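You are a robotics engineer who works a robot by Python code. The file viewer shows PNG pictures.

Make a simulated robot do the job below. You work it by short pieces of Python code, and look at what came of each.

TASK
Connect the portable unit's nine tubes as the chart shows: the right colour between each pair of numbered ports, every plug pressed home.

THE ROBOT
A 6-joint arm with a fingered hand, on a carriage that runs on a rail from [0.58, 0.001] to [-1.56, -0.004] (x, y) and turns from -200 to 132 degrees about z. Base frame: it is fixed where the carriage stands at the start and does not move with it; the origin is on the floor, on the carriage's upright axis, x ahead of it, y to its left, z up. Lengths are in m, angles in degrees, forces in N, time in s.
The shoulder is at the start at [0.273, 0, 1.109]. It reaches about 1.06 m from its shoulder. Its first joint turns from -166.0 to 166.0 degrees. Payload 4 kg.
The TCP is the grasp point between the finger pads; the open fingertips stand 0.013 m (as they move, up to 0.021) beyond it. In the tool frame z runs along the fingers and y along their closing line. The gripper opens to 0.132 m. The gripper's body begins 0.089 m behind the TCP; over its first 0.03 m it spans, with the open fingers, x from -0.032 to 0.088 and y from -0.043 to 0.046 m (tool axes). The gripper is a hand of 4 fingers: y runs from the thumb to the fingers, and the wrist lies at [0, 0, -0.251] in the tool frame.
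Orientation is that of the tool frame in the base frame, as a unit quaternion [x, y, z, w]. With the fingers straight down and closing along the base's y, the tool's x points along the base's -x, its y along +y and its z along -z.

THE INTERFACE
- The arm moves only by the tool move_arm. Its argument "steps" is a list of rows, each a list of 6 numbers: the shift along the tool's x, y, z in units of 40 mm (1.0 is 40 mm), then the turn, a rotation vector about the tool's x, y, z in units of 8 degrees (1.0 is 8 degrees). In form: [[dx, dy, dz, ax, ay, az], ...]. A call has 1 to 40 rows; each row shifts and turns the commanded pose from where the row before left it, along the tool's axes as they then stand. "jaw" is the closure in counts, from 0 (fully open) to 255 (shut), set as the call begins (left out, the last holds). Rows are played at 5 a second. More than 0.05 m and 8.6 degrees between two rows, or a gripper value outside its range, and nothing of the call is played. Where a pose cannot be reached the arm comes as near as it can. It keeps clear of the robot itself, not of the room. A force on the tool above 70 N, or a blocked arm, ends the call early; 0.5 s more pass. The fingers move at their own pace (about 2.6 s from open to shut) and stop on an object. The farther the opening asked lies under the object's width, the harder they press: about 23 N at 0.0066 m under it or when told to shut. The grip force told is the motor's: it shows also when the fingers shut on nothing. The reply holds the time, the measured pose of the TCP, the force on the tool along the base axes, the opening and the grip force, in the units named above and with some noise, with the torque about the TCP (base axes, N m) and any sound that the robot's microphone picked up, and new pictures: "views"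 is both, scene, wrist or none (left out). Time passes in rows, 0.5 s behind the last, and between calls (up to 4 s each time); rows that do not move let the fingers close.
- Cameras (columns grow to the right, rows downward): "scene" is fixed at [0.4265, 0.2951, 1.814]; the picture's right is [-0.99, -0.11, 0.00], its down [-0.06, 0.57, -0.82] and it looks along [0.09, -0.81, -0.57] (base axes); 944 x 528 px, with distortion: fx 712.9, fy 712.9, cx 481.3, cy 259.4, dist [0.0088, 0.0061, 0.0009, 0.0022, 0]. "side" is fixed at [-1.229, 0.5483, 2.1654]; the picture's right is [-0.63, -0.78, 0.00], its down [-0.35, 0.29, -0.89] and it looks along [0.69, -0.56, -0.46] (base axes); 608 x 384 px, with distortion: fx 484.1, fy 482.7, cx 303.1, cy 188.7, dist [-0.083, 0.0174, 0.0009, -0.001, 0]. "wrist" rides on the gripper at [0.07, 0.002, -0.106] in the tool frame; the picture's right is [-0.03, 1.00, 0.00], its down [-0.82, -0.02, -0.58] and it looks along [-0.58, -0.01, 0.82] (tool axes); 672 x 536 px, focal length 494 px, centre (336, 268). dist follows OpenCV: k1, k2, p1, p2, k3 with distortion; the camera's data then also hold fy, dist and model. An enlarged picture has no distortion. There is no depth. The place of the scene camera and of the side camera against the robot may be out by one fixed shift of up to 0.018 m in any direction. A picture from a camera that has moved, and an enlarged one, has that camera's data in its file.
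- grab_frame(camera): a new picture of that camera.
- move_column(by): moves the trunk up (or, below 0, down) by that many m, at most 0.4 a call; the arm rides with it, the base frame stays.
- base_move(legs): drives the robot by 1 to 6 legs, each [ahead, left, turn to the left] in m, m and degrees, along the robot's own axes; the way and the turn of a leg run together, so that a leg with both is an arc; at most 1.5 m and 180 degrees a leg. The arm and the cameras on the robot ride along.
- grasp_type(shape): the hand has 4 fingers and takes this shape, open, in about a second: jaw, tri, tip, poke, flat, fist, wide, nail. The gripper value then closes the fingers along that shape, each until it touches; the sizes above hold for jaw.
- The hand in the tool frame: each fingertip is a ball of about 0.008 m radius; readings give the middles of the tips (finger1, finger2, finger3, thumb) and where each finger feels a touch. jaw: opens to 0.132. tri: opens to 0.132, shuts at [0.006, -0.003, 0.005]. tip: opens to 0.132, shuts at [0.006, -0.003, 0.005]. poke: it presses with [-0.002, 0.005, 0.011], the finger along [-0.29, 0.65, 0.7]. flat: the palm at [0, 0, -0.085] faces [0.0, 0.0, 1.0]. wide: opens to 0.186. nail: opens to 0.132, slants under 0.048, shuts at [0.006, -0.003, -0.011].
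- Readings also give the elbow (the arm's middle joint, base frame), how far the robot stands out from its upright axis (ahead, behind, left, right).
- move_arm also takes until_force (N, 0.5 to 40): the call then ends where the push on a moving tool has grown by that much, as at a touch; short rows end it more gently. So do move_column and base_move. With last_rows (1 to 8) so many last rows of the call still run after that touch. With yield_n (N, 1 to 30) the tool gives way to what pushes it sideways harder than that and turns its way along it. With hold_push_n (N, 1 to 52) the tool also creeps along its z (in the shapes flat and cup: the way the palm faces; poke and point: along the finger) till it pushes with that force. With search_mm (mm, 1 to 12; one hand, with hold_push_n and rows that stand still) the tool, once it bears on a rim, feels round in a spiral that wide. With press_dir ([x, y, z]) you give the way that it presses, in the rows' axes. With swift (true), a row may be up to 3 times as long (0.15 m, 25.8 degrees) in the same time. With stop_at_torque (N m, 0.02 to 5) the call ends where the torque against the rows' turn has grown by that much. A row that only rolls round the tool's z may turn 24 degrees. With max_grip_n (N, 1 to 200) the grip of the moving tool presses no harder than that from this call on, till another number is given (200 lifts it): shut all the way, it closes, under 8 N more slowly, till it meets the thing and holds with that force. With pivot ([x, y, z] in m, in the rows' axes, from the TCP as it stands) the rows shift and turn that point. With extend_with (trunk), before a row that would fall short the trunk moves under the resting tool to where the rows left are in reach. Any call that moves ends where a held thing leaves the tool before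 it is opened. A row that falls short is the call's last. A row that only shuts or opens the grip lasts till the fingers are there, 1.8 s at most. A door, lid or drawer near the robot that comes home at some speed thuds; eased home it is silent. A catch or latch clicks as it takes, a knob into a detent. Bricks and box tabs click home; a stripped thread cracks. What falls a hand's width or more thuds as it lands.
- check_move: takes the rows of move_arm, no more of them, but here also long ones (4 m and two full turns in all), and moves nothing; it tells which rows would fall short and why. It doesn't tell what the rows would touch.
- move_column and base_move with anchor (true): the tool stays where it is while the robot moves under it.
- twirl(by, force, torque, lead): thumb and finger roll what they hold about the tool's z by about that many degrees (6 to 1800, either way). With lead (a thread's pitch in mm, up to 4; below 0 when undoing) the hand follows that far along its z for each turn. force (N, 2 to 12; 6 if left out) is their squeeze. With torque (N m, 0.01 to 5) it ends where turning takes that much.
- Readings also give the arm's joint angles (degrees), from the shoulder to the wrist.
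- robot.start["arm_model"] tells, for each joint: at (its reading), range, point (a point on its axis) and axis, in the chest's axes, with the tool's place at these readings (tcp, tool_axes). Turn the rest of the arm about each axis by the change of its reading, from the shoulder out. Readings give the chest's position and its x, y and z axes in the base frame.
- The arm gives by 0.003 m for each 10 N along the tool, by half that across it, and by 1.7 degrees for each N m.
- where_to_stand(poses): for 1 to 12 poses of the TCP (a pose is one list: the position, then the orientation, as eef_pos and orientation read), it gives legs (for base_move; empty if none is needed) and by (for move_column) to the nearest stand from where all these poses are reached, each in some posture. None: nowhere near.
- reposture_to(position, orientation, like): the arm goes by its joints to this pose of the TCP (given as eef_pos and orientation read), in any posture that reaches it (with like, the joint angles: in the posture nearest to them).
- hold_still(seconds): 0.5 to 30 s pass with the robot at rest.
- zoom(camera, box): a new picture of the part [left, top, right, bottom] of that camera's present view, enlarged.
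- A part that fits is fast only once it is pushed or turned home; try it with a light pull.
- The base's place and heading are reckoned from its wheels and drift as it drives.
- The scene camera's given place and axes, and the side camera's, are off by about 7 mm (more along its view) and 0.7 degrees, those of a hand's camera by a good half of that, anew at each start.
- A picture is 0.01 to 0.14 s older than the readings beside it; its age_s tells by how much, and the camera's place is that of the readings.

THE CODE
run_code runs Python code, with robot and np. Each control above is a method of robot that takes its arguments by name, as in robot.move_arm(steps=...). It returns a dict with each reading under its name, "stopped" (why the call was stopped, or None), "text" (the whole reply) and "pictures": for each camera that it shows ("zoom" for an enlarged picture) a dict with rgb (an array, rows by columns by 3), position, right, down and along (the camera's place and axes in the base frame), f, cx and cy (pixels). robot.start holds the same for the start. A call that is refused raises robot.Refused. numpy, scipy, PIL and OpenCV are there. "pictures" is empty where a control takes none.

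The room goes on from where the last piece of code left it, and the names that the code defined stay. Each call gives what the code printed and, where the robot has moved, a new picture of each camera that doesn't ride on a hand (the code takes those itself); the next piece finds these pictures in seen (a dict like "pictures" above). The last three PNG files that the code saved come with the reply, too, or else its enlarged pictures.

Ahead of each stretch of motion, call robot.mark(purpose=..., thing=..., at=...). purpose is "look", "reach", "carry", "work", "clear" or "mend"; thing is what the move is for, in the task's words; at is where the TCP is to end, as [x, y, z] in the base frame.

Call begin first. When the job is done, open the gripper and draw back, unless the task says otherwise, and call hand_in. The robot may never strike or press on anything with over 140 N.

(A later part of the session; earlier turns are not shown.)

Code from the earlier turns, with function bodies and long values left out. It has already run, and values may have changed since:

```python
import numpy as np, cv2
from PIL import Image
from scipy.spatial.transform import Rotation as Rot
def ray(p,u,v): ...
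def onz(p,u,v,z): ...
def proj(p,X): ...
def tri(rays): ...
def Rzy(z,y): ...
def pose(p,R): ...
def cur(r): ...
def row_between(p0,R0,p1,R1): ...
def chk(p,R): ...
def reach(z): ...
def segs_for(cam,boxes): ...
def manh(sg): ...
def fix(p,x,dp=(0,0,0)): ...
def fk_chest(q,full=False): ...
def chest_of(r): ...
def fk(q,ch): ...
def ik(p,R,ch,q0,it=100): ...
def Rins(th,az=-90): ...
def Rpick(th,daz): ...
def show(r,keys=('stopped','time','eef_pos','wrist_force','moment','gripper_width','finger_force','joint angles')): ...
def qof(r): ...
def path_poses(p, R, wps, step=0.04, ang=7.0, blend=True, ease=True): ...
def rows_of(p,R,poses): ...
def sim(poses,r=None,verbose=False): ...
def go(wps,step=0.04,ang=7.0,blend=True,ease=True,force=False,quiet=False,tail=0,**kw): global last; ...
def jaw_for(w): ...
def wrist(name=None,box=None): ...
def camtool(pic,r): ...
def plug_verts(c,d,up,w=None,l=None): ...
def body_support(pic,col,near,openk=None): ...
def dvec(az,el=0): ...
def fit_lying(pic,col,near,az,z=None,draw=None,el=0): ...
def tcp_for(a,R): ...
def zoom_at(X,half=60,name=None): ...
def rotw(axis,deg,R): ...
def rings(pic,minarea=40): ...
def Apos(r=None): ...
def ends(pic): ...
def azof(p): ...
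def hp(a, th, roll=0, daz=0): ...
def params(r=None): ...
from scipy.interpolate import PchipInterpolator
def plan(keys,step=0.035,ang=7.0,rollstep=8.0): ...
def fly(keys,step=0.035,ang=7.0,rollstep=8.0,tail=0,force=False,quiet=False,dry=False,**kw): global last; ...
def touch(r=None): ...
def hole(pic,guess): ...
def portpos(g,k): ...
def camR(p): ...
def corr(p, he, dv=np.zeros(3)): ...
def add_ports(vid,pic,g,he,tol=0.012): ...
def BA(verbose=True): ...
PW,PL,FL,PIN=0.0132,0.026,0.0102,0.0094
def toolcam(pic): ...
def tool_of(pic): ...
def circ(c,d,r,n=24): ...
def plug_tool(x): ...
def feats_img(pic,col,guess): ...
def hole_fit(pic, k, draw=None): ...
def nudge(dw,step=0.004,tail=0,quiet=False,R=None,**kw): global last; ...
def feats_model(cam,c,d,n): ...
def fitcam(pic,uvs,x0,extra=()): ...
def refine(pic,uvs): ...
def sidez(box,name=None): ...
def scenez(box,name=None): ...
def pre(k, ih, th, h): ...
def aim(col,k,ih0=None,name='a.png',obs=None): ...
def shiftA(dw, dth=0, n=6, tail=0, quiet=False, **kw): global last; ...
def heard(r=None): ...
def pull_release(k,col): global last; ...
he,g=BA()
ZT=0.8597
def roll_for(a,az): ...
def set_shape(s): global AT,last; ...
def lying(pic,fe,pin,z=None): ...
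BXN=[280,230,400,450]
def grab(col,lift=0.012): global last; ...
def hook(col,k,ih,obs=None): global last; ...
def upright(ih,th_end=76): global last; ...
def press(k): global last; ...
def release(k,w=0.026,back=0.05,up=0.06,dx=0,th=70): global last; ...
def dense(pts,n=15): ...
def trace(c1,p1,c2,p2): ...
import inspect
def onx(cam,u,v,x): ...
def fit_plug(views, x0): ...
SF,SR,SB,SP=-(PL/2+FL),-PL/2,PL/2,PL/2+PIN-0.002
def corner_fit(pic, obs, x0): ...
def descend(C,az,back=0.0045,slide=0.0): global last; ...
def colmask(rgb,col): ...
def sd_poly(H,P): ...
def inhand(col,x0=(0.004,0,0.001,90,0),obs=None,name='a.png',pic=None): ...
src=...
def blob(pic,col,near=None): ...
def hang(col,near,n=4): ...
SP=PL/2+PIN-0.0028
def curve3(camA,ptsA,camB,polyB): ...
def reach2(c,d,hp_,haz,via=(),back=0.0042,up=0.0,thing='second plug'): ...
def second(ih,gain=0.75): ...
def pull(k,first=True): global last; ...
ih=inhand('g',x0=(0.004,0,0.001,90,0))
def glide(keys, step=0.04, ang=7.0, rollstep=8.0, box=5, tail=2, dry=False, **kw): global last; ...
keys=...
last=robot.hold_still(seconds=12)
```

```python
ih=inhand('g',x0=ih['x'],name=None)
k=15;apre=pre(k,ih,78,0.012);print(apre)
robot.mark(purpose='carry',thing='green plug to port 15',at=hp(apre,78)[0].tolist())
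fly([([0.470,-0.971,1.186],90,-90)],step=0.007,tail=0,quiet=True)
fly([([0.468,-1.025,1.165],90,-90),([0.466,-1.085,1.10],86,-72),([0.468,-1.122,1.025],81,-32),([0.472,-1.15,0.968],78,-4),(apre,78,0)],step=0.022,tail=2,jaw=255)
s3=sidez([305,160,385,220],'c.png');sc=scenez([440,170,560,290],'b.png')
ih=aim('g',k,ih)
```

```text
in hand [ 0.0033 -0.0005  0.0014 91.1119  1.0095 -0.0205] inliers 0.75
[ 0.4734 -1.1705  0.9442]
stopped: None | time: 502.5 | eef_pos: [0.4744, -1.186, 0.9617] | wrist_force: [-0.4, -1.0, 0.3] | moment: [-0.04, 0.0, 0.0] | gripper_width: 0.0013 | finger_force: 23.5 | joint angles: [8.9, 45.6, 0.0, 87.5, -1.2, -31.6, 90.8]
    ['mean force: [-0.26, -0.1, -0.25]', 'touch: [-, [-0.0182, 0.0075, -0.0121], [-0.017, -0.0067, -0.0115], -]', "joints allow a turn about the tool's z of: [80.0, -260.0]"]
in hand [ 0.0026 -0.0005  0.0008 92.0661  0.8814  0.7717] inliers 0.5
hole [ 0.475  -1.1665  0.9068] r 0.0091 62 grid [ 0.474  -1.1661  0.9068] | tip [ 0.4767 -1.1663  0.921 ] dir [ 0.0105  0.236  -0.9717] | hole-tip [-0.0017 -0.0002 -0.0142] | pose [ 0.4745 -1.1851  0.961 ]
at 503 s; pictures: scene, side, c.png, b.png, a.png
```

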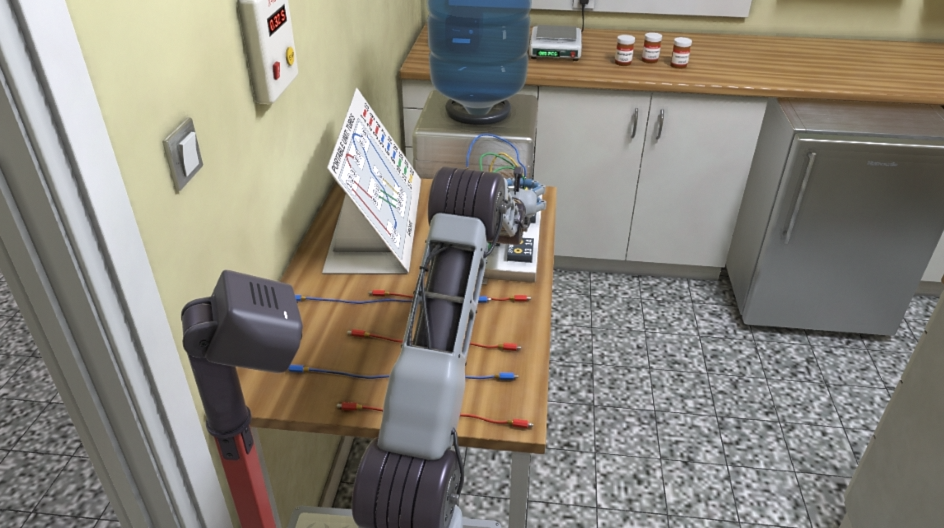

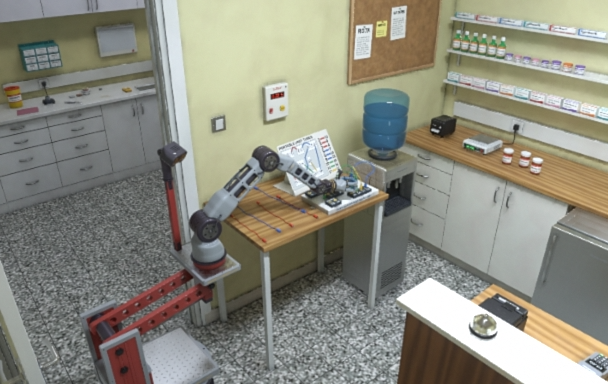

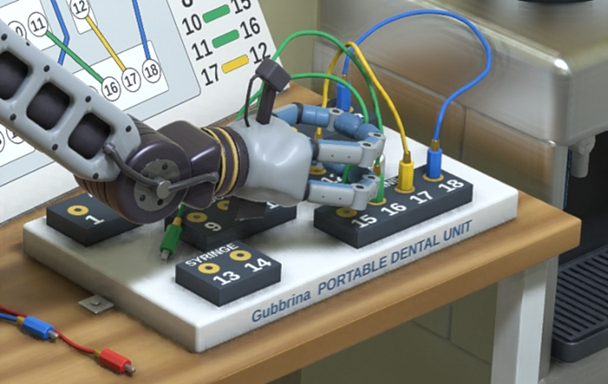

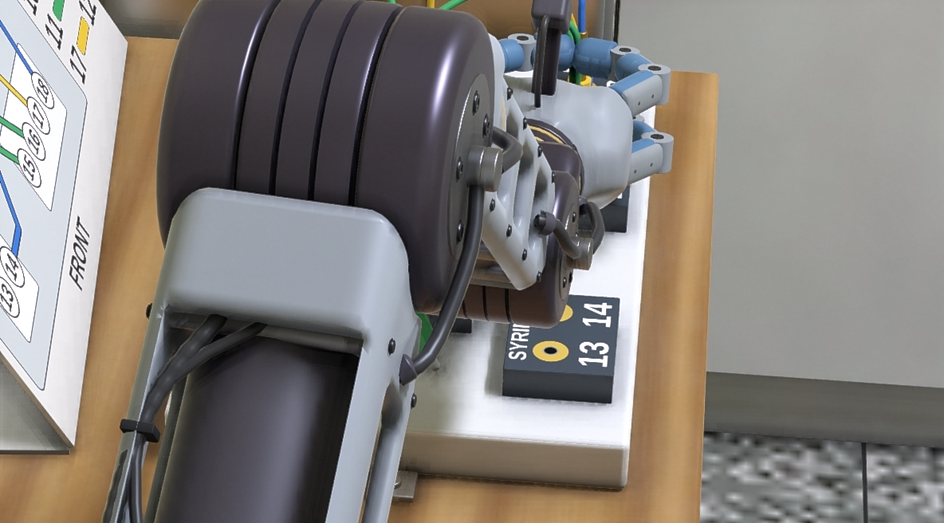

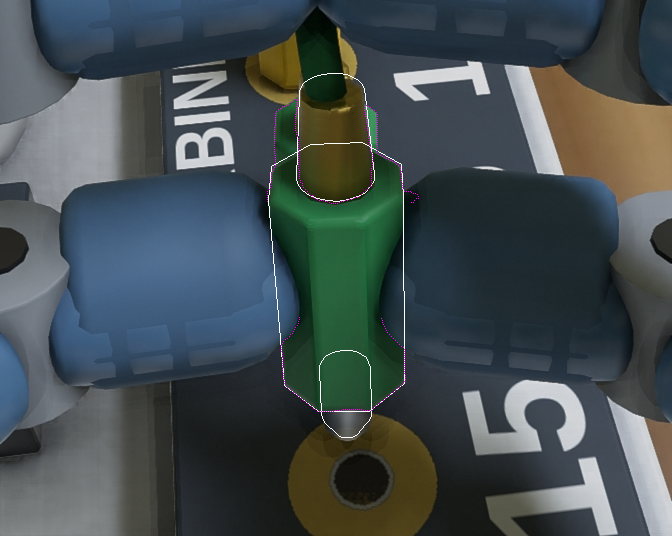

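```python
ih=hook('g',k,ih)
print('depth',ih['hole'][2]-ih['tipw'][2])
Image.open('a.png').save('b.png')
if ih['hole'][2]-ih['tipw'][2]>0.001:
    upright(ih)
    ih=aim('g',k,dict(x=np.r_[ih['x'][:3],80,0]))
```

```text
in hand [ 0.0026 -0.0006  0.0008 91.9987  0.4299 -2.7292] inliers 0.39
hole [ 0.4748 -1.1667  0.9068] r 0.00912 58 grid [ 0.474  -1.1661  0.9068] | tip [ 0.4748 -1.1682  0.9109] dir [ 0.0181  0.2326 -0.9724] | hole-tip [ 0.0001  0.0014 -0.0042] | pose [ 0.4722 -1.1869  0.951 ]
stopped: stopped in row 8: the force on the tool changed by as much as was asked; the commanded pose now lies on the row's line, as far along as the tool got | time: 505.6 | eef_pos: [0.4717, -1.1871, 0.946] | wrist_force: [-0.5, 0.8, 0.4] | moment: [0.03, 0.02, 0.01] | gripper_width: 0.0013 | finger_force: 23.0 | joint angles: [9.1, 47.2, 0.0, 87.3, -1.4, -32.9, 90.8]
    ['touch: [-, [-0.0176, 0.007, -0.0128], [-0.0186, -0.0064, -0.012], -]', "joints allow a turn about the tool's z of: [80.0, -260.0]", "stopped in row 8: the force on the tool changed by as much as was asked; the commanded pose now lies on the row's line, as far along as the tool got"]
in hand [-0.0277  0.0015 -0.0249 90.0577  0.5279 -5.1496] inliers 0.26
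hole [ 0.4746 -1.1681  0.9068] r 0.00924 49 grid [ 0.474  -1.1661  0.9068] | tip [ 0.4755 -1.15    0.9411] dir [ 0.01    0.2023 -0.9793] | hole-tip [-0.001  -0.0182 -0.0343] | pose [ 0.4727 -1.1871  0.9464]
depth -0.034287448642537965
at 506 s; pictures: scene, side, a.png, b.png
```

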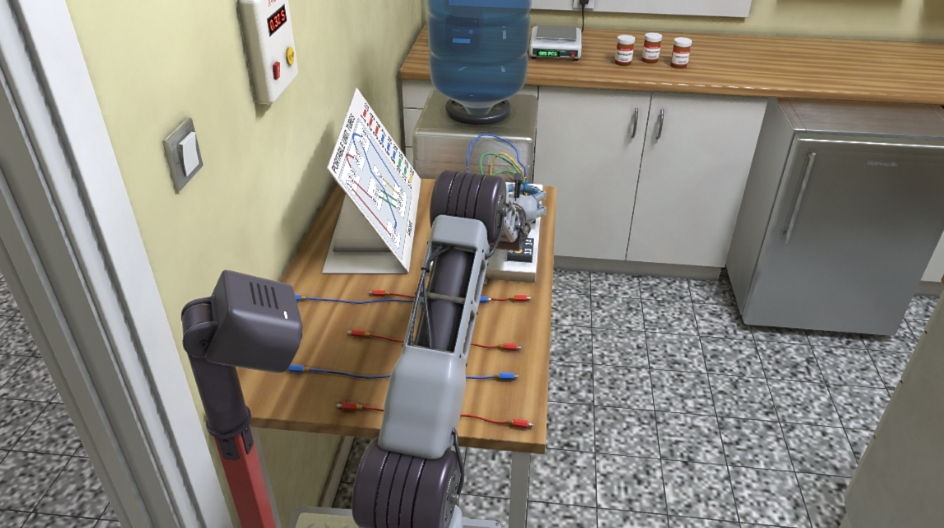

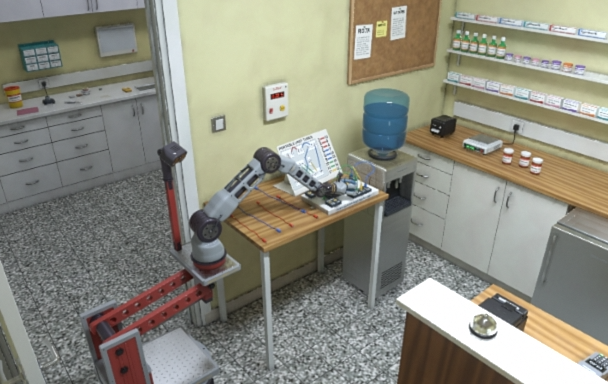

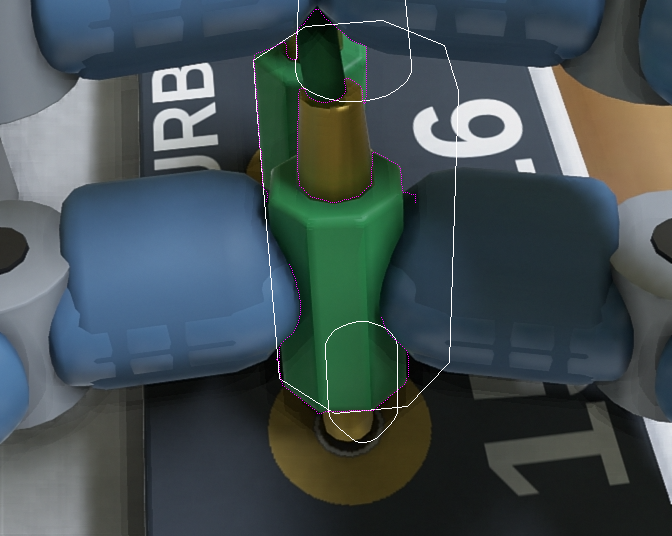

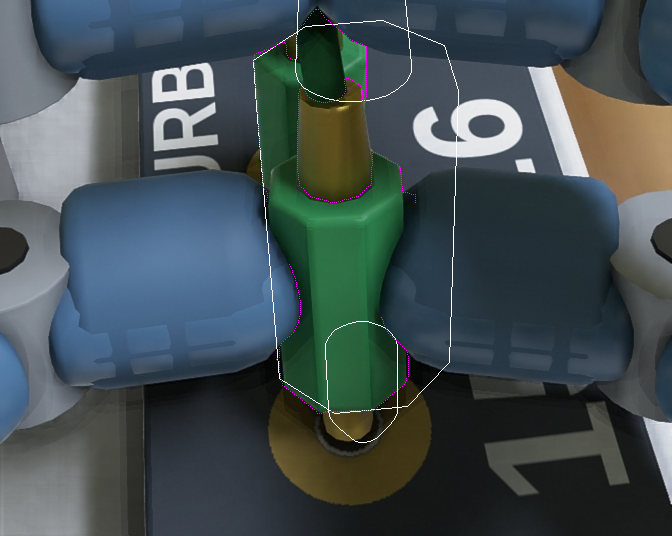

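```python
src=src.replace("    def f(x):\n","    hb0,hf0=hulls(np.r_[x0,0].astype(float));P=P[(P[:,1]>hb0[:,1].min()+2)&(np.abs(np.maximum(sd_poly(hb0,P),-sd_poly(hf0,P)))<34)]\n    lo=np.array([x0[0]-0.005,-0.006,-0.0015,x0[3]-22,-14,-24]);hi=np.array([x0[0]+0.005,0.006,0.0042,x0[3]+22,14,24])\n    def f(x):\n")
src=src.replace("s=least_squares(f,x,x_scale","s=least_squares(f,np.clip(x,lo+1e-6,hi-1e-6),bounds=(lo,hi),x_scale")
exec(src)
ih=aim('g',k,dict(x=np.array([0.0026,-0.0006,0.0008,92,0.5])),name='b.png')
if 0.0003<ih['hole'][2]-ih['tipw'][2]<0.005:
    upright(ih)
    ih=aim('g',k,dict(x=np.r_[ih['x'][:3],80,0]))
```

```text
in hand [ 0.003  -0.0006  0.0012 92.9664  0.7858  0.3574] inliers 0.49
hole [ 0.4746 -1.1681  0.9068] r 0.00923 50 grid [ 0.474  -1.1661  0.9068] | tip [ 0.4749 -1.1681  0.9059] dir [ 0.0113  0.2519 -0.9677] | hole-tip [-0.0003  0.      0.0009] | pose [ 0.4727 -1.1871  0.9464]
stopped: None | time: 509.0 | eef_pos: [0.4721, -1.1816, 0.9448] | wrist_force: [0.2, -1.5, 2.9] | moment: [-0.04, 0.0, 0.03] | gripper_width: 0.0072 | finger_force: 0.0 | joint angles: [9.0, 46.0, 0.0, 88.1, -0.8, -30.2, 90.6]
    ['mean force: [-0.1, -1.12, 2.25]', 'touch: [-, [-0.0195, 0.007, -0.0099], [-0.0175, -0.0057, -0.0097], -]', "joints allow a turn about the tool's z of: [80.0, -260.0]"]
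[[0.0182, 0.0112, -0.01], [-0.018, 0.012, -0.0116], [-0.0183, -0.0122, -0.0112], [0.0172, -0.0119, -0.0106]]
in hand [ 0.0005 -0.001   0.0026 82.294   1.3237 -2.562 ] inliers 0.66
hole [ 0.4748 -1.1668  0.9068] r 0.00914 42 grid [ 0.474  -1.1661  0.9068] | tip [ 0.475  -1.1666  0.9064] dir [-0.0092  0.1085 -0.9941] | hole-tip [-0.0002 -0.0002  0.0004] | pose [ 0.4728 -1.1808  0.9443]
at 509 s; pictures: scene, side, b.png, a.png
```

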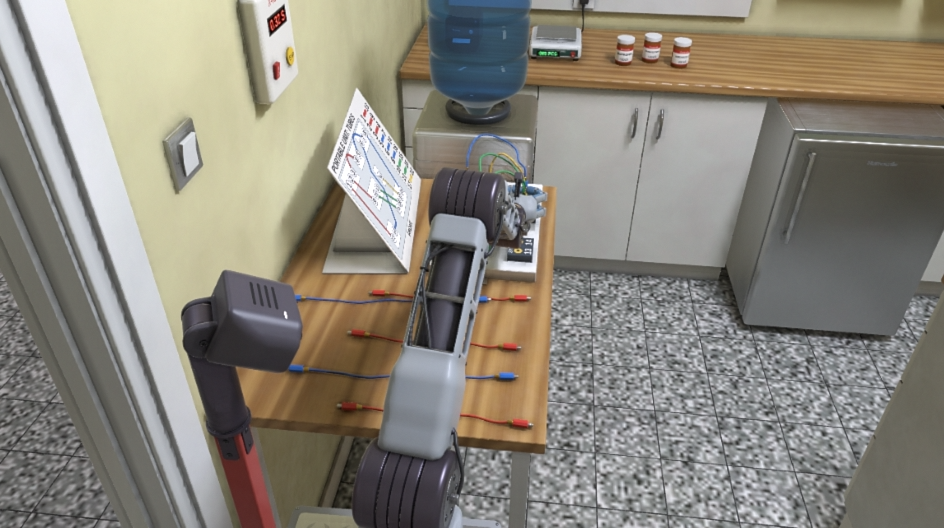

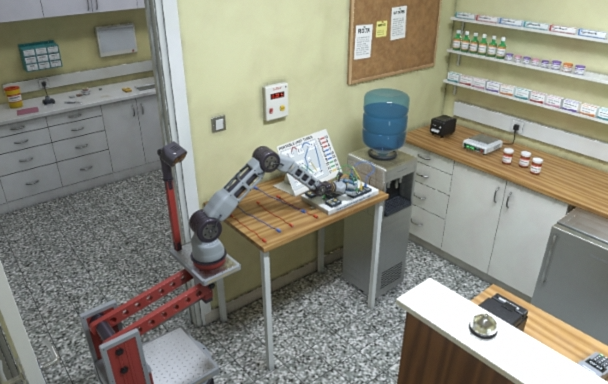

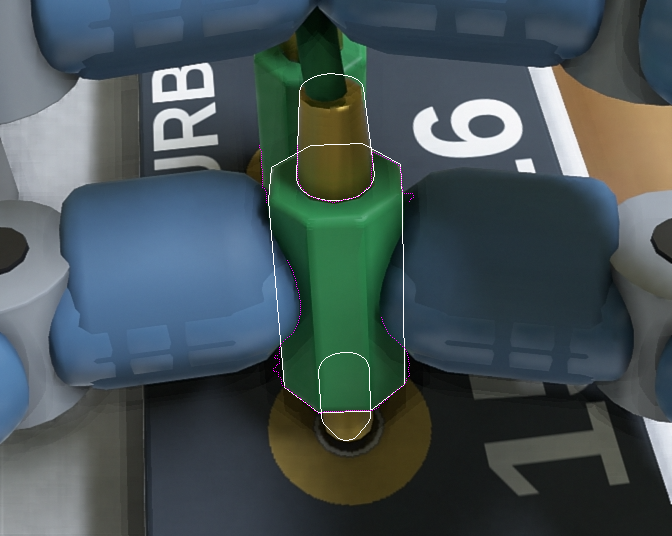

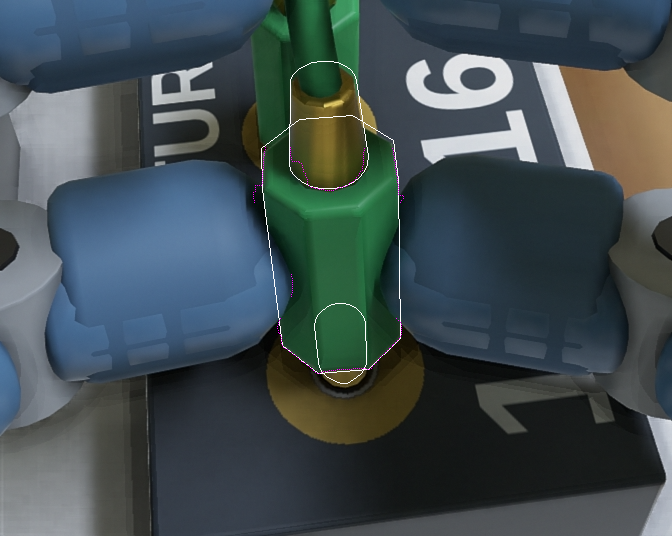

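```python
def second(ih,gain=0.8,dth=0,dz=-0.0005):
    L=PL/2+PIN+ih['x'][0];dw=ih['dw'];back=np.array([dw[0],dw[1],0])*L*gain
    if np.linalg.norm(back)>0.0009 or dth: shiftA(back+[0,0,dz],dth=dth,n=3,tail=2)
second(ih,dth=-2.5,dz=-0.0002)
robot.mark(purpose='work',thing='green plug into port 15',at=(np.array(last['eef_pos'])-[0,0,0.009]).tolist())
ok=press(k)
if ok: ok=pull(k);pz=wrist('b.png',BXN)
```

```text
stopped: None | time: 510.3 | eef_pos: [0.4732, -1.1807, 0.9443] | wrist_force: [-0.9, -0.5, 1.5] | moment: [0.0, -0.01, 0.03] | gripper_width: 0.0064 | finger_force: 0.0 | joint angles: [9.1, 45.3, 0.0, 87.6, -1.2, -26.4, 91.2]
    ['mean force: [-0.73, -1.43, 2.47]', 'touch: [-, [-0.0171, 0.0062, -0.0095], [-0.0179, -0.0053, -0.0098], -]', "joints allow a turn about the tool's z of: [80.0, -260.0]"]
stopped: None | time: 514.4 | eef_pos: [0.472, -1.1806, 0.9364] | wrist_force: [0.1, -2.3, 15.0] | moment: [0.09, 0.0, 0.0] | gripper_width: 0.0029 | finger_force: 23.3 | joint angles: [9.1, 46.3, 0.0, 87.6, -1.2, -27.9, 91.2]
    ['mean force: [0.1, -1.85, 14.71]', 'touch: [-, [-0.02, 0.0072, -0.0085], [-0.0202, -0.0057, -0.008], -]', "joints allow a turn about the tool's z of: [80.0, -260.0]", 'heard: snap']
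went 0.0071 snap True
pull 0.51 -0.04 rose 0.0003 [] None
at 517 s; pictures: scene, side, a.png, b.png
```

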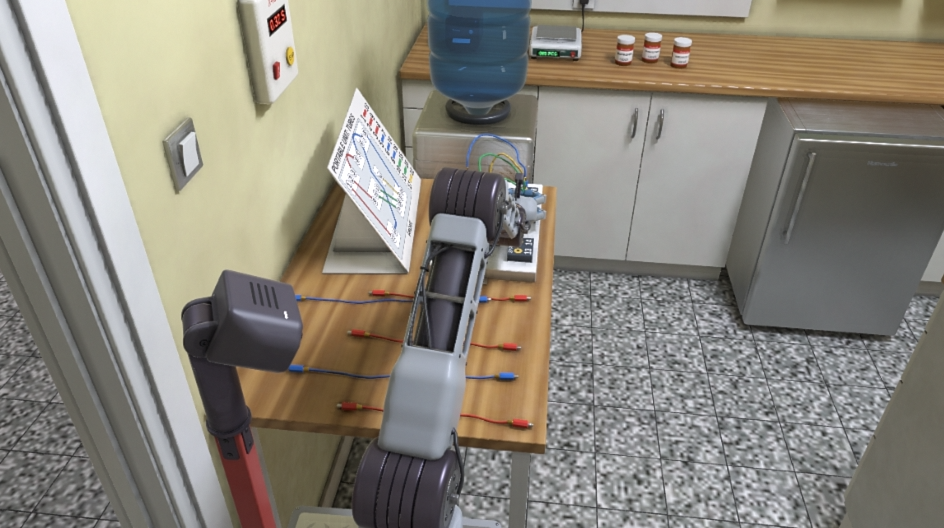

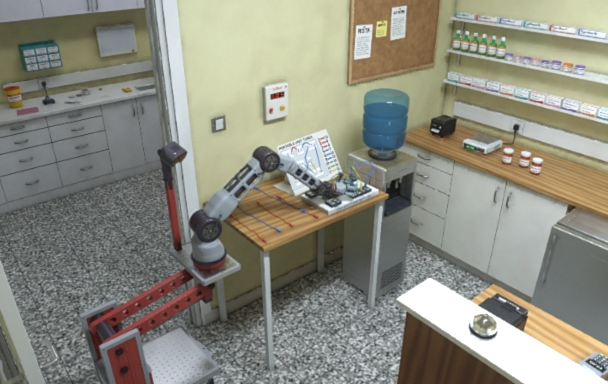

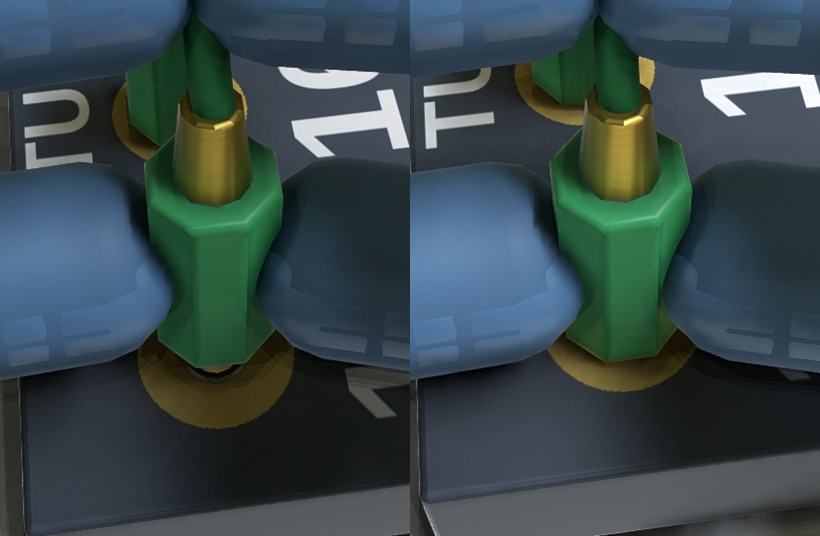

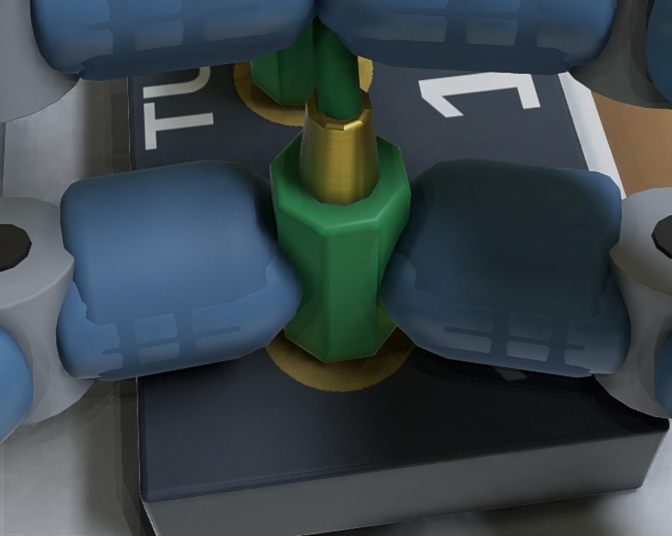

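```python
robot.mark(purpose='work',thing='green plug into port 15',at=(np.array(last['eef_pos'])-[0,0,0.002]).tolist())
z0=wrist(None,[300,330,380,410])
nudge([0,-0.0005,-0.0175],step=0.003,tail=3,until_force=26);z1=wrist(None,[300,330,380,410])
Image.fromarray(np.concatenate([q['rgb'][:,70:600] for q in(z0,z1)],1)).save('a.png');pz=wrist('b.png',BXN)
```

```text
stopped: None | time: 519.2 | eef_pos: [0.4721, -1.1813, 0.9359] | wrist_force: [1.2, 0.9, 19.3] | moment: [0.19, -0.01, -0.02] | gripper_width: 0.0023 | finger_force: 23.2 | joint angles: [9.1, 46.4, 0.0, 87.5, -1.2, -28.1, 91.2]
    ['mean force: [0.57, 0.05, 19.33]', 'touch: [-, [-0.0186, 0.0076, -0.0083], [-0.0197, -0.0062, -0.0078], -]', "joints allow a turn about the tool's z of: [80.0, -260.0]"]
at 519 s; pictures: scene, side, a.png, b.png
```

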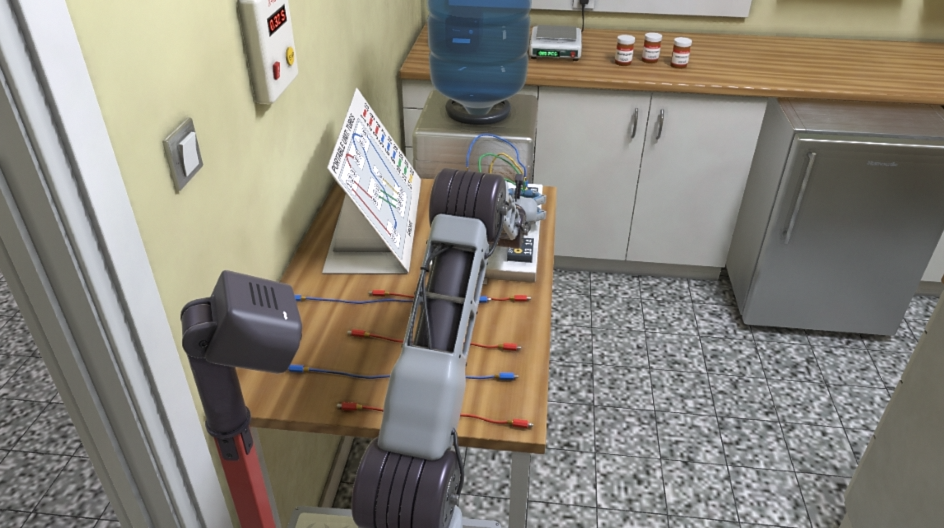

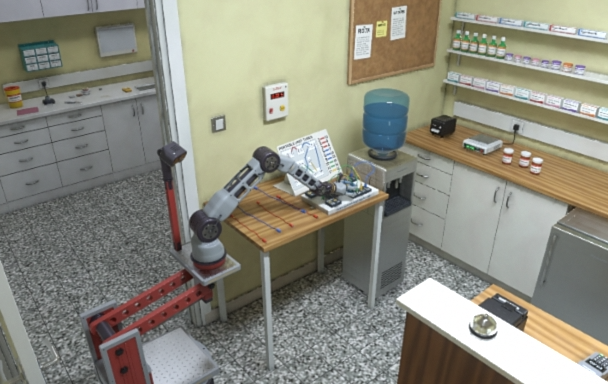

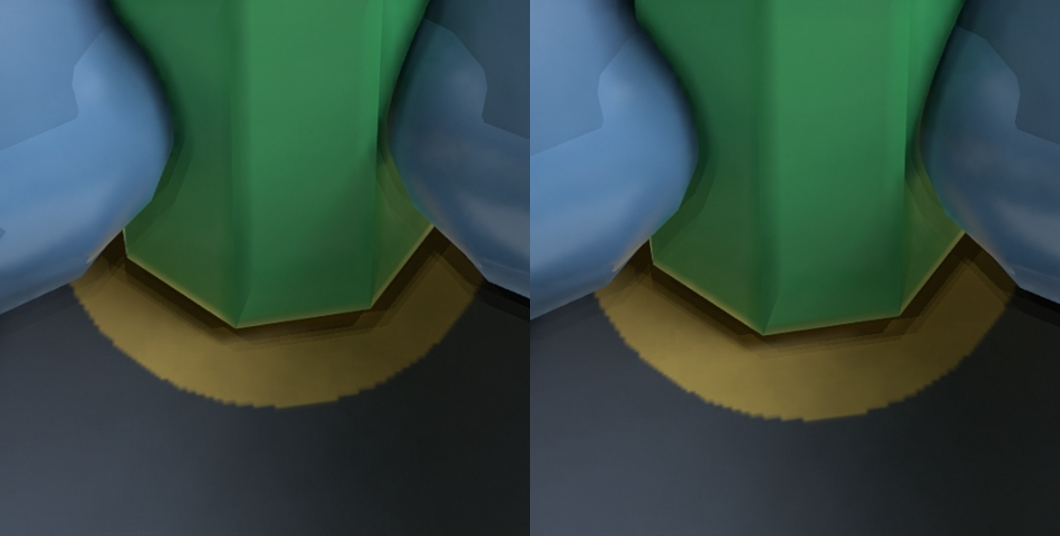

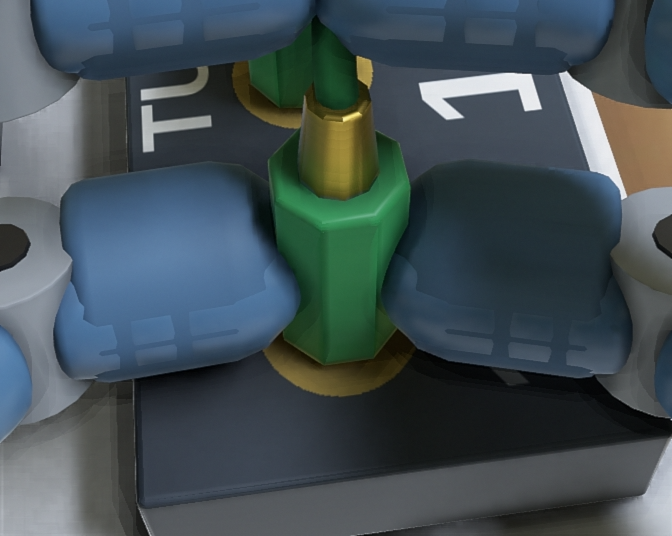

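```python
def pull(k,extra=0.0026):
    global last
    z0=last['eef_pos'][2];robot.mark(purpose='work',thing=f'plug in port {k}, light pull',at=list(last['eef_pos']))
    nudge([0,0,last['mean force'][2]/1500+extra],step=0.004,tail=3,quiet=True)
    F=last['mean force'][2];dz=last['eef_pos'][2]-z0
    print('pull',F,'rose',round(dz,4),heard(),last['stopped']);return dz<0.003 and not heard()
if pull(k):
    robot.mark(purpose='clear',thing='green plug in port 15',at=hp([0.47,-1.03,1.02],46)[0].tolist())
    nudge([0,0,-0.002],jaw=jaw_for(0.034),tail=2,quiet=True);a=Apos();f=dvec(azof(a))
    fly([(a-f*0.028+[0,0,0.008],73,0),(a-f*0.07+[-0.018,0,0.04],66,0),([0.47,-1.03,1.02],46,0)],step=0.025,tail=2)
    s3=sidez([305,160,385,220],'c.png');p=wrist('a.png');sc=scenez([440,170,560,290],'b.png')
```

```text
pull 0.23 rose -0.0004 [] None
stopped: None | time: 524.8 | eef_pos: [0.4678, -1.0508, 1.0226] | wrist_force: [-0.3, -0.4, -0.6] | moment: [0.0, 0.0, 0.0] | gripper_width: 0.0347 | finger_force: 0.0 | joint angles: [10.5, 24.8, 0.0, 93.5, 0.0, 15.4, 89.8]
    ['mean force: [0.11, -0.01, -0.03]', "joints allow a turn about the tool's z of: [80.0, -260.0]"]
at 525 s; pictures: scene, side, c.png, a.png, b.png
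```

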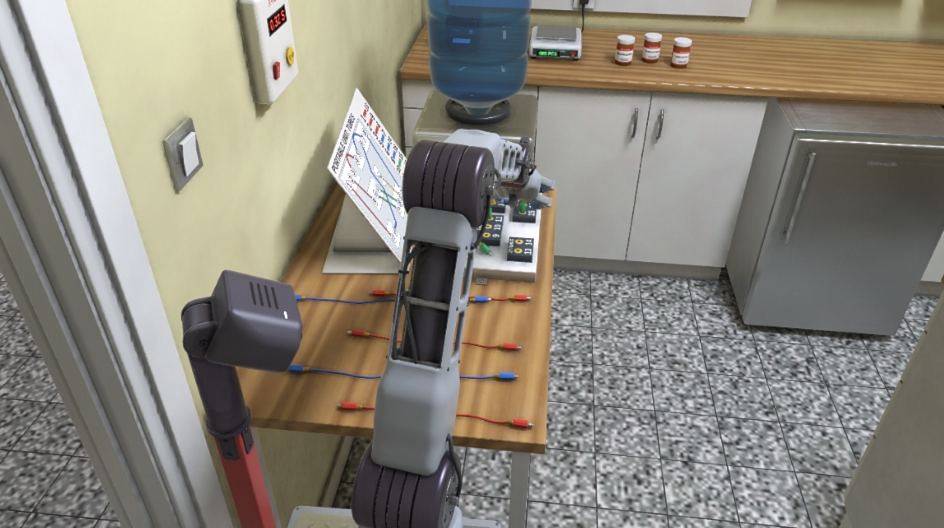

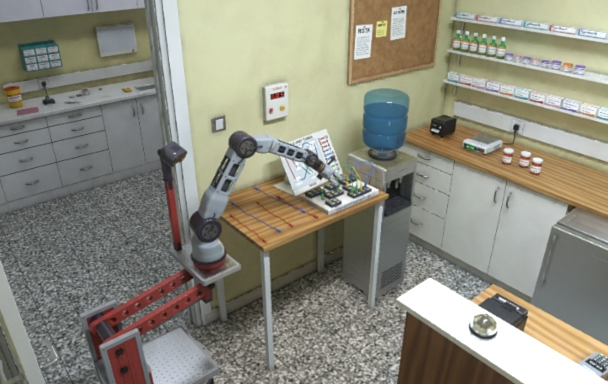

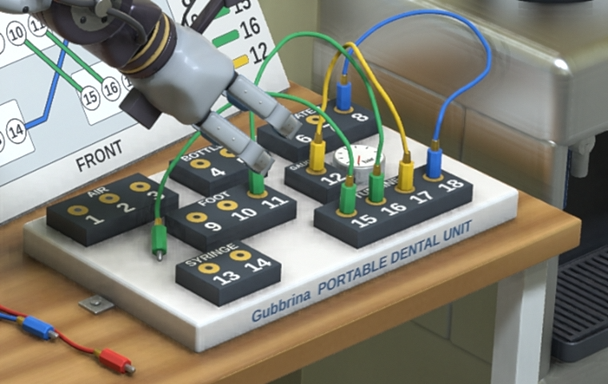

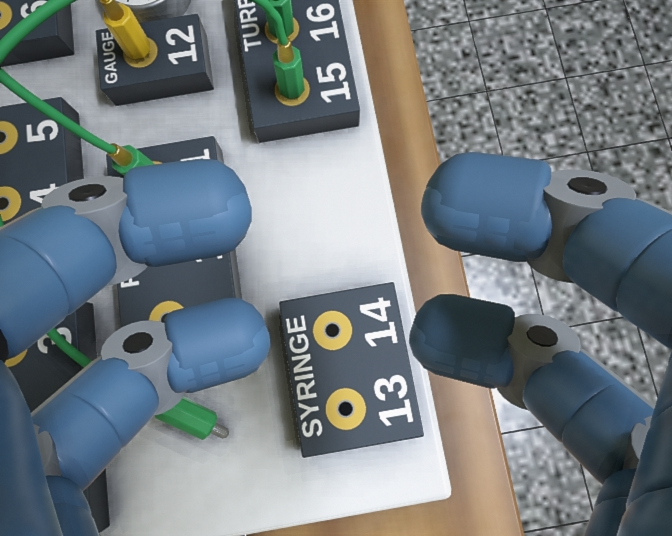

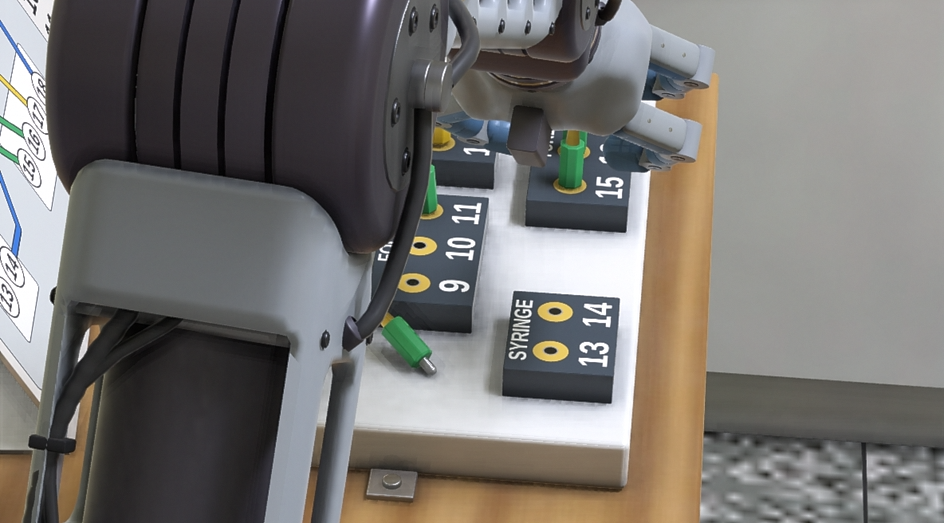

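```python
pz=wrist('a.png',[125,365,245,460]);s4=sidez([316,180,340,204],'c.png');sc=scenez([470,230,505,262],'b.png')
```

```text
at 525 s; pictures: a.png, c.png, b.png
```

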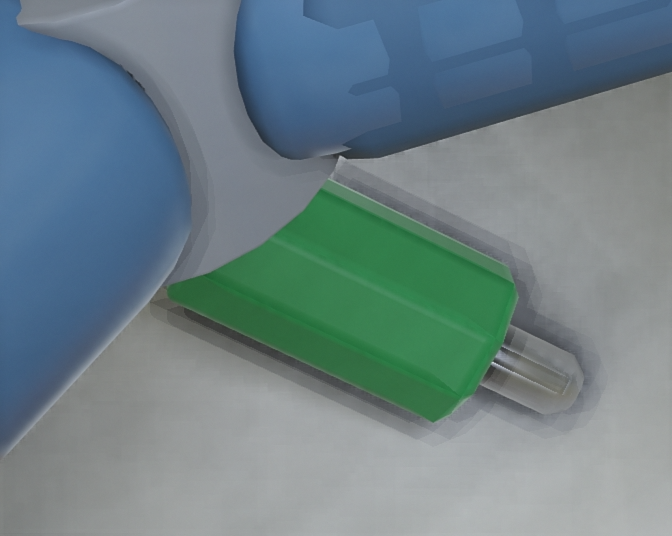

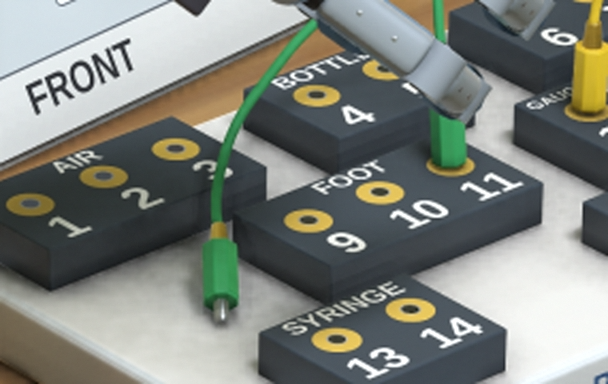

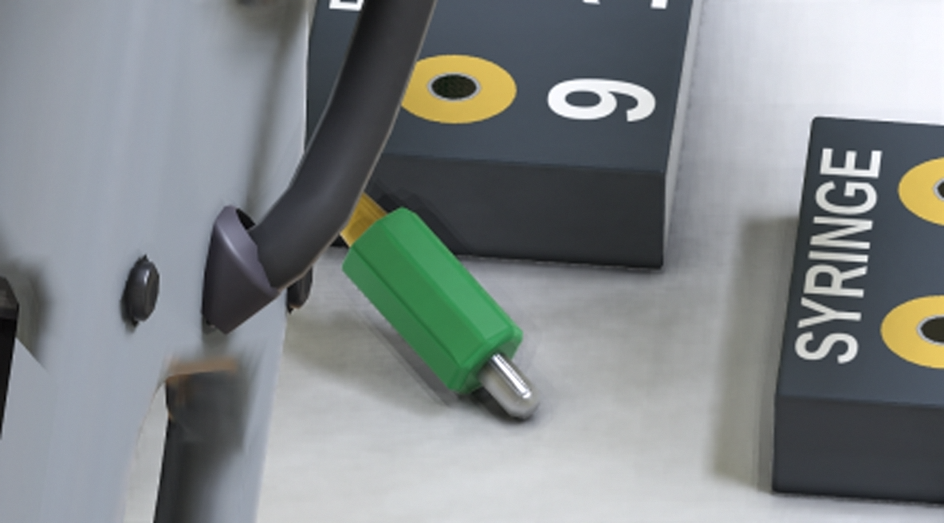

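```python
c,d=fit_plug([(corr(pz,he),{SB:(474,343),SP:(553,381)},3),(s4,{SF:(219,226),SB:(221,298),SP:(221,317)},4),(sc,{SR:(381,243),SB:(484,363),SP:(521,400)},5)],[0.548,-1.014,0.9,140,22])
BL=[]
for a,b in ((1,3),(4,5),(6,8),(9,11),(12,12),(13,14),(15,18)):
    P,Q=portpos(g,a),portpos(g,b);BL.append((np.array([P[0]-0.032,Q[1]-0.02,0.88]),np.array([P[0]+0.02,P[1]+0.02,0.9068])))
BL.append((np.array([0.433,-1.34,0.85]),np.array([0.67,-0.954,0.887])));BL.append((np.array([0.39,-1.39,0.8]),np.array([1.0,-0.515,ZT])))
def clear(A,R,w,nail=False,standing=()):
    pts=[];rad=[]
    for x in (-0.018,0.018):
        for sg in (-1,1):
            ch=[(w/2+0.008,-0.0105),(w/2+0.0295,-0.016),(w/2+0.038,-0.045)] if nail else [(w/2+0.008,0.0055),(w/2+0.024,-0.011),(w/2+0.036,-0.042)]
            for (a,b) in zip(ch[:-1],ch[1:]):
                for t in np.linspace(0,1,6): pts.append([x,sg*(a[0]+(b[0]-a[0])*t),a[1]+(b[1]-a[1])*t])
    pts=np.array(pts);W=tcp_for(A,R)+pts@R.T;best=(9,None,None)
    boxes=BL+[(portpos(g,q)-[0.007,0.007,0],portpos(g,q)+[0.007,0.007,0.037]) for q in standing]
    for j,(lo,hi) in enumerate(boxes):
        dd=np.linalg.norm(np.maximum(0,np.maximum(lo-W,W-hi)),axis=1)-(0.008 if nail else 0.0095);i=dd.argmin()
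        if dd[i]<best[0]: best=(round(dd[i],4),j,pts[i].round(3))
    return best
for haz in (120,125,130,135,140):
    for pt in (20,24,28,32):
        print(haz,pt,clear(c-d*0.0035,Rpick(90+pt,haz),0.021,standing=[11]))
```

```text
centre [ 0.5486 -1.0133  0.899 ] az,pitch [138.5  21.3] res [ 2.8  0.3 -1.5 -0.3  0.5  0.4 -0.3  0.8 -0.3 -0.6 -1.9 -0.9 -0.   0.1 -1.7 -0.9]
120 20 (np.float64(-0.0095), 3, array([0.018, 0.019, 0.006]))
120 24 (np.float64(-0.0095), 3, array([0.018, 0.019, 0.006]))
120 28 (np.float64(-0.0095), 3, array([0.018, 0.019, 0.006]))
120 32 (np.float64(-0.0095), 3, array([0.018, 0.019, 0.006]))
125 20 (np.float64(-0.0095), 0, array([ 0.018, -0.028, -0.004]))
125 24 (np.float64(-0.0095), 3, array([0.018, 0.019, 0.006]))
125 28 (np.float64(-0.0095), 3, array([0.018, 0.019, 0.006]))
125 32 (np.float64(-0.0095), 3, array([0.018, 0.019, 0.006]))
130 20 (np.float64(-0.0095), 0, array([ 0.018, -0.025, -0.001]))
130 24 (np.float64(-0.0095), 0, array([ 0.018, -0.025, -0.001]))
130 28 (np.float64(-0.0095), 3, array([0.018, 0.019, 0.006]))
130 32 (np.float64(-0.0095), 3, array([0.018, 0.019, 0.006]))
135 20 (np.float64(-0.0095), 0, array([ 0.018, -0.025, -0.001]))
135 24 (np.float64(-0.0095), 0, array([ 0.018, -0.025, -0.001]))
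135 28 (np.float64(-0.0095), 3, array([-0.018,  0.031, -0.008]))
135 32 (np.float64(-0.0095), 3, array([-0.018,  0.031, -0.008]))
140 20 (np.float64(-0.0095), 0, array([ 0.018, -0.022,  0.002]))
140 24 (np.float64(-0.0095), 0, array([ 0.018, -0.022,  0.002]))
140 28 (np.float64(-0.0095), 0, array([ 0.018, -0.022,  0.002]))
140 32 (np.float64(-0.0095), 3, array([-0.018,  0.028, -0.004]))
at 525 s; pictures: none, as the robot has not moved
```

```python
s_=inspect.getsource(clear).replace("W=tcp_for(A,R)+pts@R.T","W=np.array(A)+(pts-[-0.018,0,-0.0105 if nail else 0.0052])@R.T");exec(s_)
for haz in (115,120,125,130,135,140):
    print(haz,[(pt,)+tuple(clear(c-d*0.0035,Rpick(90+pt,haz),0.021,standing=[11])[:2]) for pt in (20,24,28,32)])
print(clear(c-d*0.0035,Rpick(118,132),0.021))
```

```text
115 [(20, np.float64(-0.004), 3), (24, np.float64(-0.0017), 3), (28, np.float64(0.0006), 3), (32, np.float64(0.0028), 3)]
120 [(20, np.float64(-0.004), 3), (24, np.float64(-0.0017), 3), (28, np.float64(0.0006), 3), (32, np.float64(0.0028), 3)]
125 [(20, np.float64(-0.004), 3), (24, np.float64(-0.0017), 3), (28, np.float64(0.0006), 3), (32, np.float64(0.0011), 3)]
130 [(20, np.float64(-0.004), 3), (24, np.float64(-0.0018), 3), (28, np.float64(-0.0015), 3), (32, np.float64(-0.0011), 3)]
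135 [(20, np.float64(-0.004), 3), (24, np.float64(-0.0038), 3), (28, np.float64(-0.0035), 3), (32, np.float64(-0.0032), 3)]
140 [(20, np.float64(-0.0056), 3), (24, np.float64(-0.0054), 3), (28, np.float64(-0.0053), 3), (32, np.float64(-0.005), 3)]
(np.float64(-0.0023), 3, array([-0.018,  0.028, -0.004]))
at 525 s; pictures: none, as the robot has not moved
```

```python
set_shape('jaw')
def reach2(c,d,hp_,haz,via=(),back=0.0042,up=0.0,thing='second plug',w=0.024):
    A=c-d*back+[0,0,up];R=Rpick(90+hp_,haz)
    robot.mark(purpose='reach',thing=thing,at=tcp_for(A,R).tolist())
    go(list(via)+[(tcp_for(A-R[:,2]*0.055,R),R),(tcp_for(A-R[:,2]*0.012,R),R)],step=0.025,tail=1,jaw=jaw_for(w),quiet=True)
    e=(A-R[:,2]*0.012)-Apos();print('err',e.round(4))
    nudge(R[:,2]*0.012+e*0.6,step=0.005,tail=2,until_force=4);print(Apos(),A)
reach2(c,d,29,124,back=0.0035,up=0.0003,thing='green tube, second plug',w=0.023)
ih=inhand('g',x0=(0.0035,0,0.0,97,12),name='a.png');p=wrist('b.png')
```

```text
err [-0.0005 -0.0018 -0.0002]
stopped: None | time: 529.8 | eef_pos: [0.5577, -1.027, 0.9142] | wrist_force: [0.3, 0.0, 2.0] | moment: [-0.02, 0.0, -0.02] | gripper_width: 0.0222 | finger_force: 0.1 | joint angles: [10.2, 35.2, 0.0, 86.2, 30.0, 40.5, 27.8]
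    ['mean force: [-0.14, 0.17, 1.36]', 'touch: [[0.0136, 0.0176, 0.0146], [-0.0232, 0.0184, 0.0142], -, -]', "joints allow a turn about the tool's z of: [140.0, -200.0]"]
[ 0.5504 -1.016   0.9009] [ 0.551  -1.0155  0.9005]
in hand [  0.0042  -0.0005   0.0007  94.0972  14.     -17.3431] inliers 0.71
at 530 s; pictures: scene, side, a.png, b.png
```

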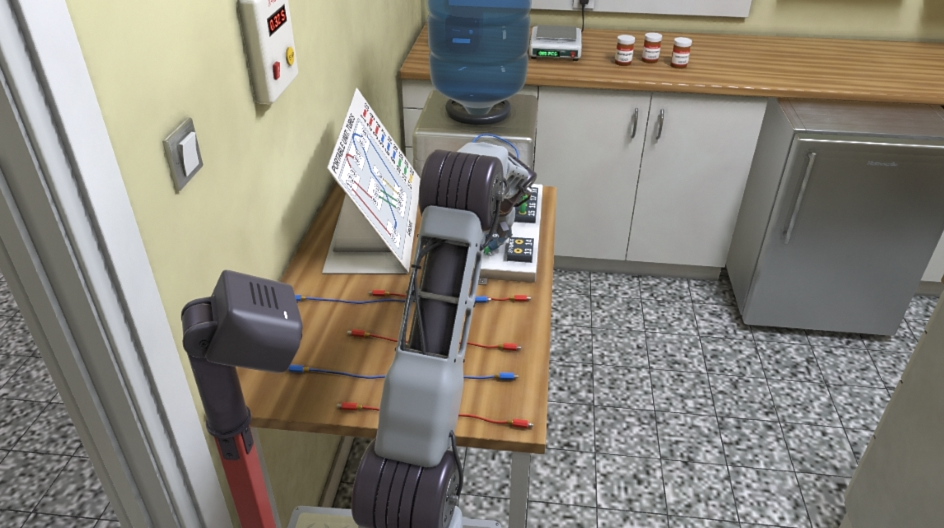

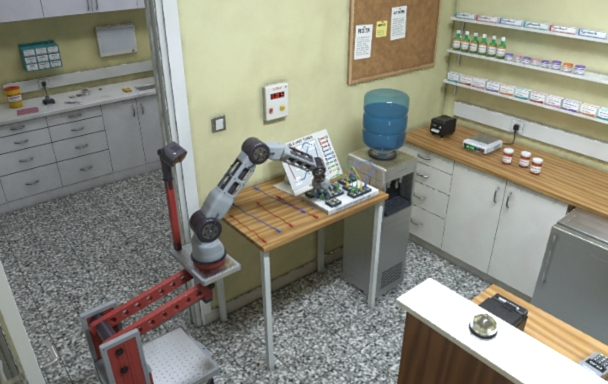

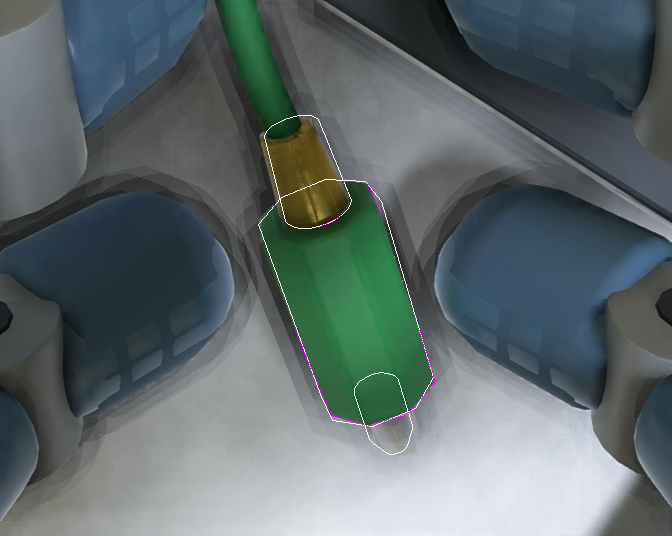

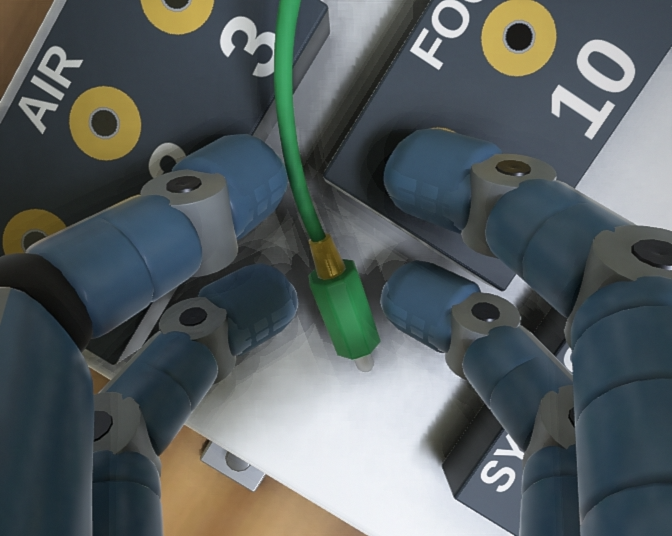

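```python
last=robot.move_arm(steps=[[0]*6]*4,jaw=255);show(last)
robot.mark(purpose='carry',thing='green tube, second plug',at=(np.array(last['eef_pos'])+[0,0,0.02]).tolist())
nudge([0,-0.002,0.02],step=0.007,tail=1)
print(last['fingertips'])
ih=inhand('g',x0=(0.004,0,0.001,96,3),name='a.png');p=wrist('b.png')
```

```text
stopped: None | time: 531.9 | eef_pos: [0.5578, -1.027, 0.9137] | wrist_force: [-0.8, 0.4, 0.6] | moment: [-0.04, -0.03, -0.02] | gripper_width: 0.0002 | finger_force: 10.7 | joint angles: [10.2, 35.2, 0.0, 86.2, 30.1, 40.5, 27.8]
    ['mean force: [-0.52, -0.05, 1.99]', 'touch: [[0.016, 0.0015, 0.0104], -, -, -]', "joints allow a turn about the tool's z of: [140.0, -200.0]"]
stopped: None | time: 533.2 | eef_pos: [0.5581, -1.0289, 0.9336] | wrist_force: [0.0, -0.3, -0.3] | moment: [-0.01, 0.0, -0.04] | gripper_width: 0.0002 | finger_force: 10.1 | joint angles: [10.2, 34.3, 0.0, 84.4, 28.5, 42.7, 29.8]
    ["joints allow a turn about the tool's z of: [140.0, -200.0]"]
[[0.0176, 0.0061, 0.0051], [-0.0173, 0.0048, 0.0025], [-0.018, -0.0025, 0.0031], [0.0183, -0.0063, 0.006]]
in hand [  0.009   -0.0032  -0.0015 118.      12.7535  17.4479] inliers 0.25
at 533 s; pictures: scene, side, a.png, b.png
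```

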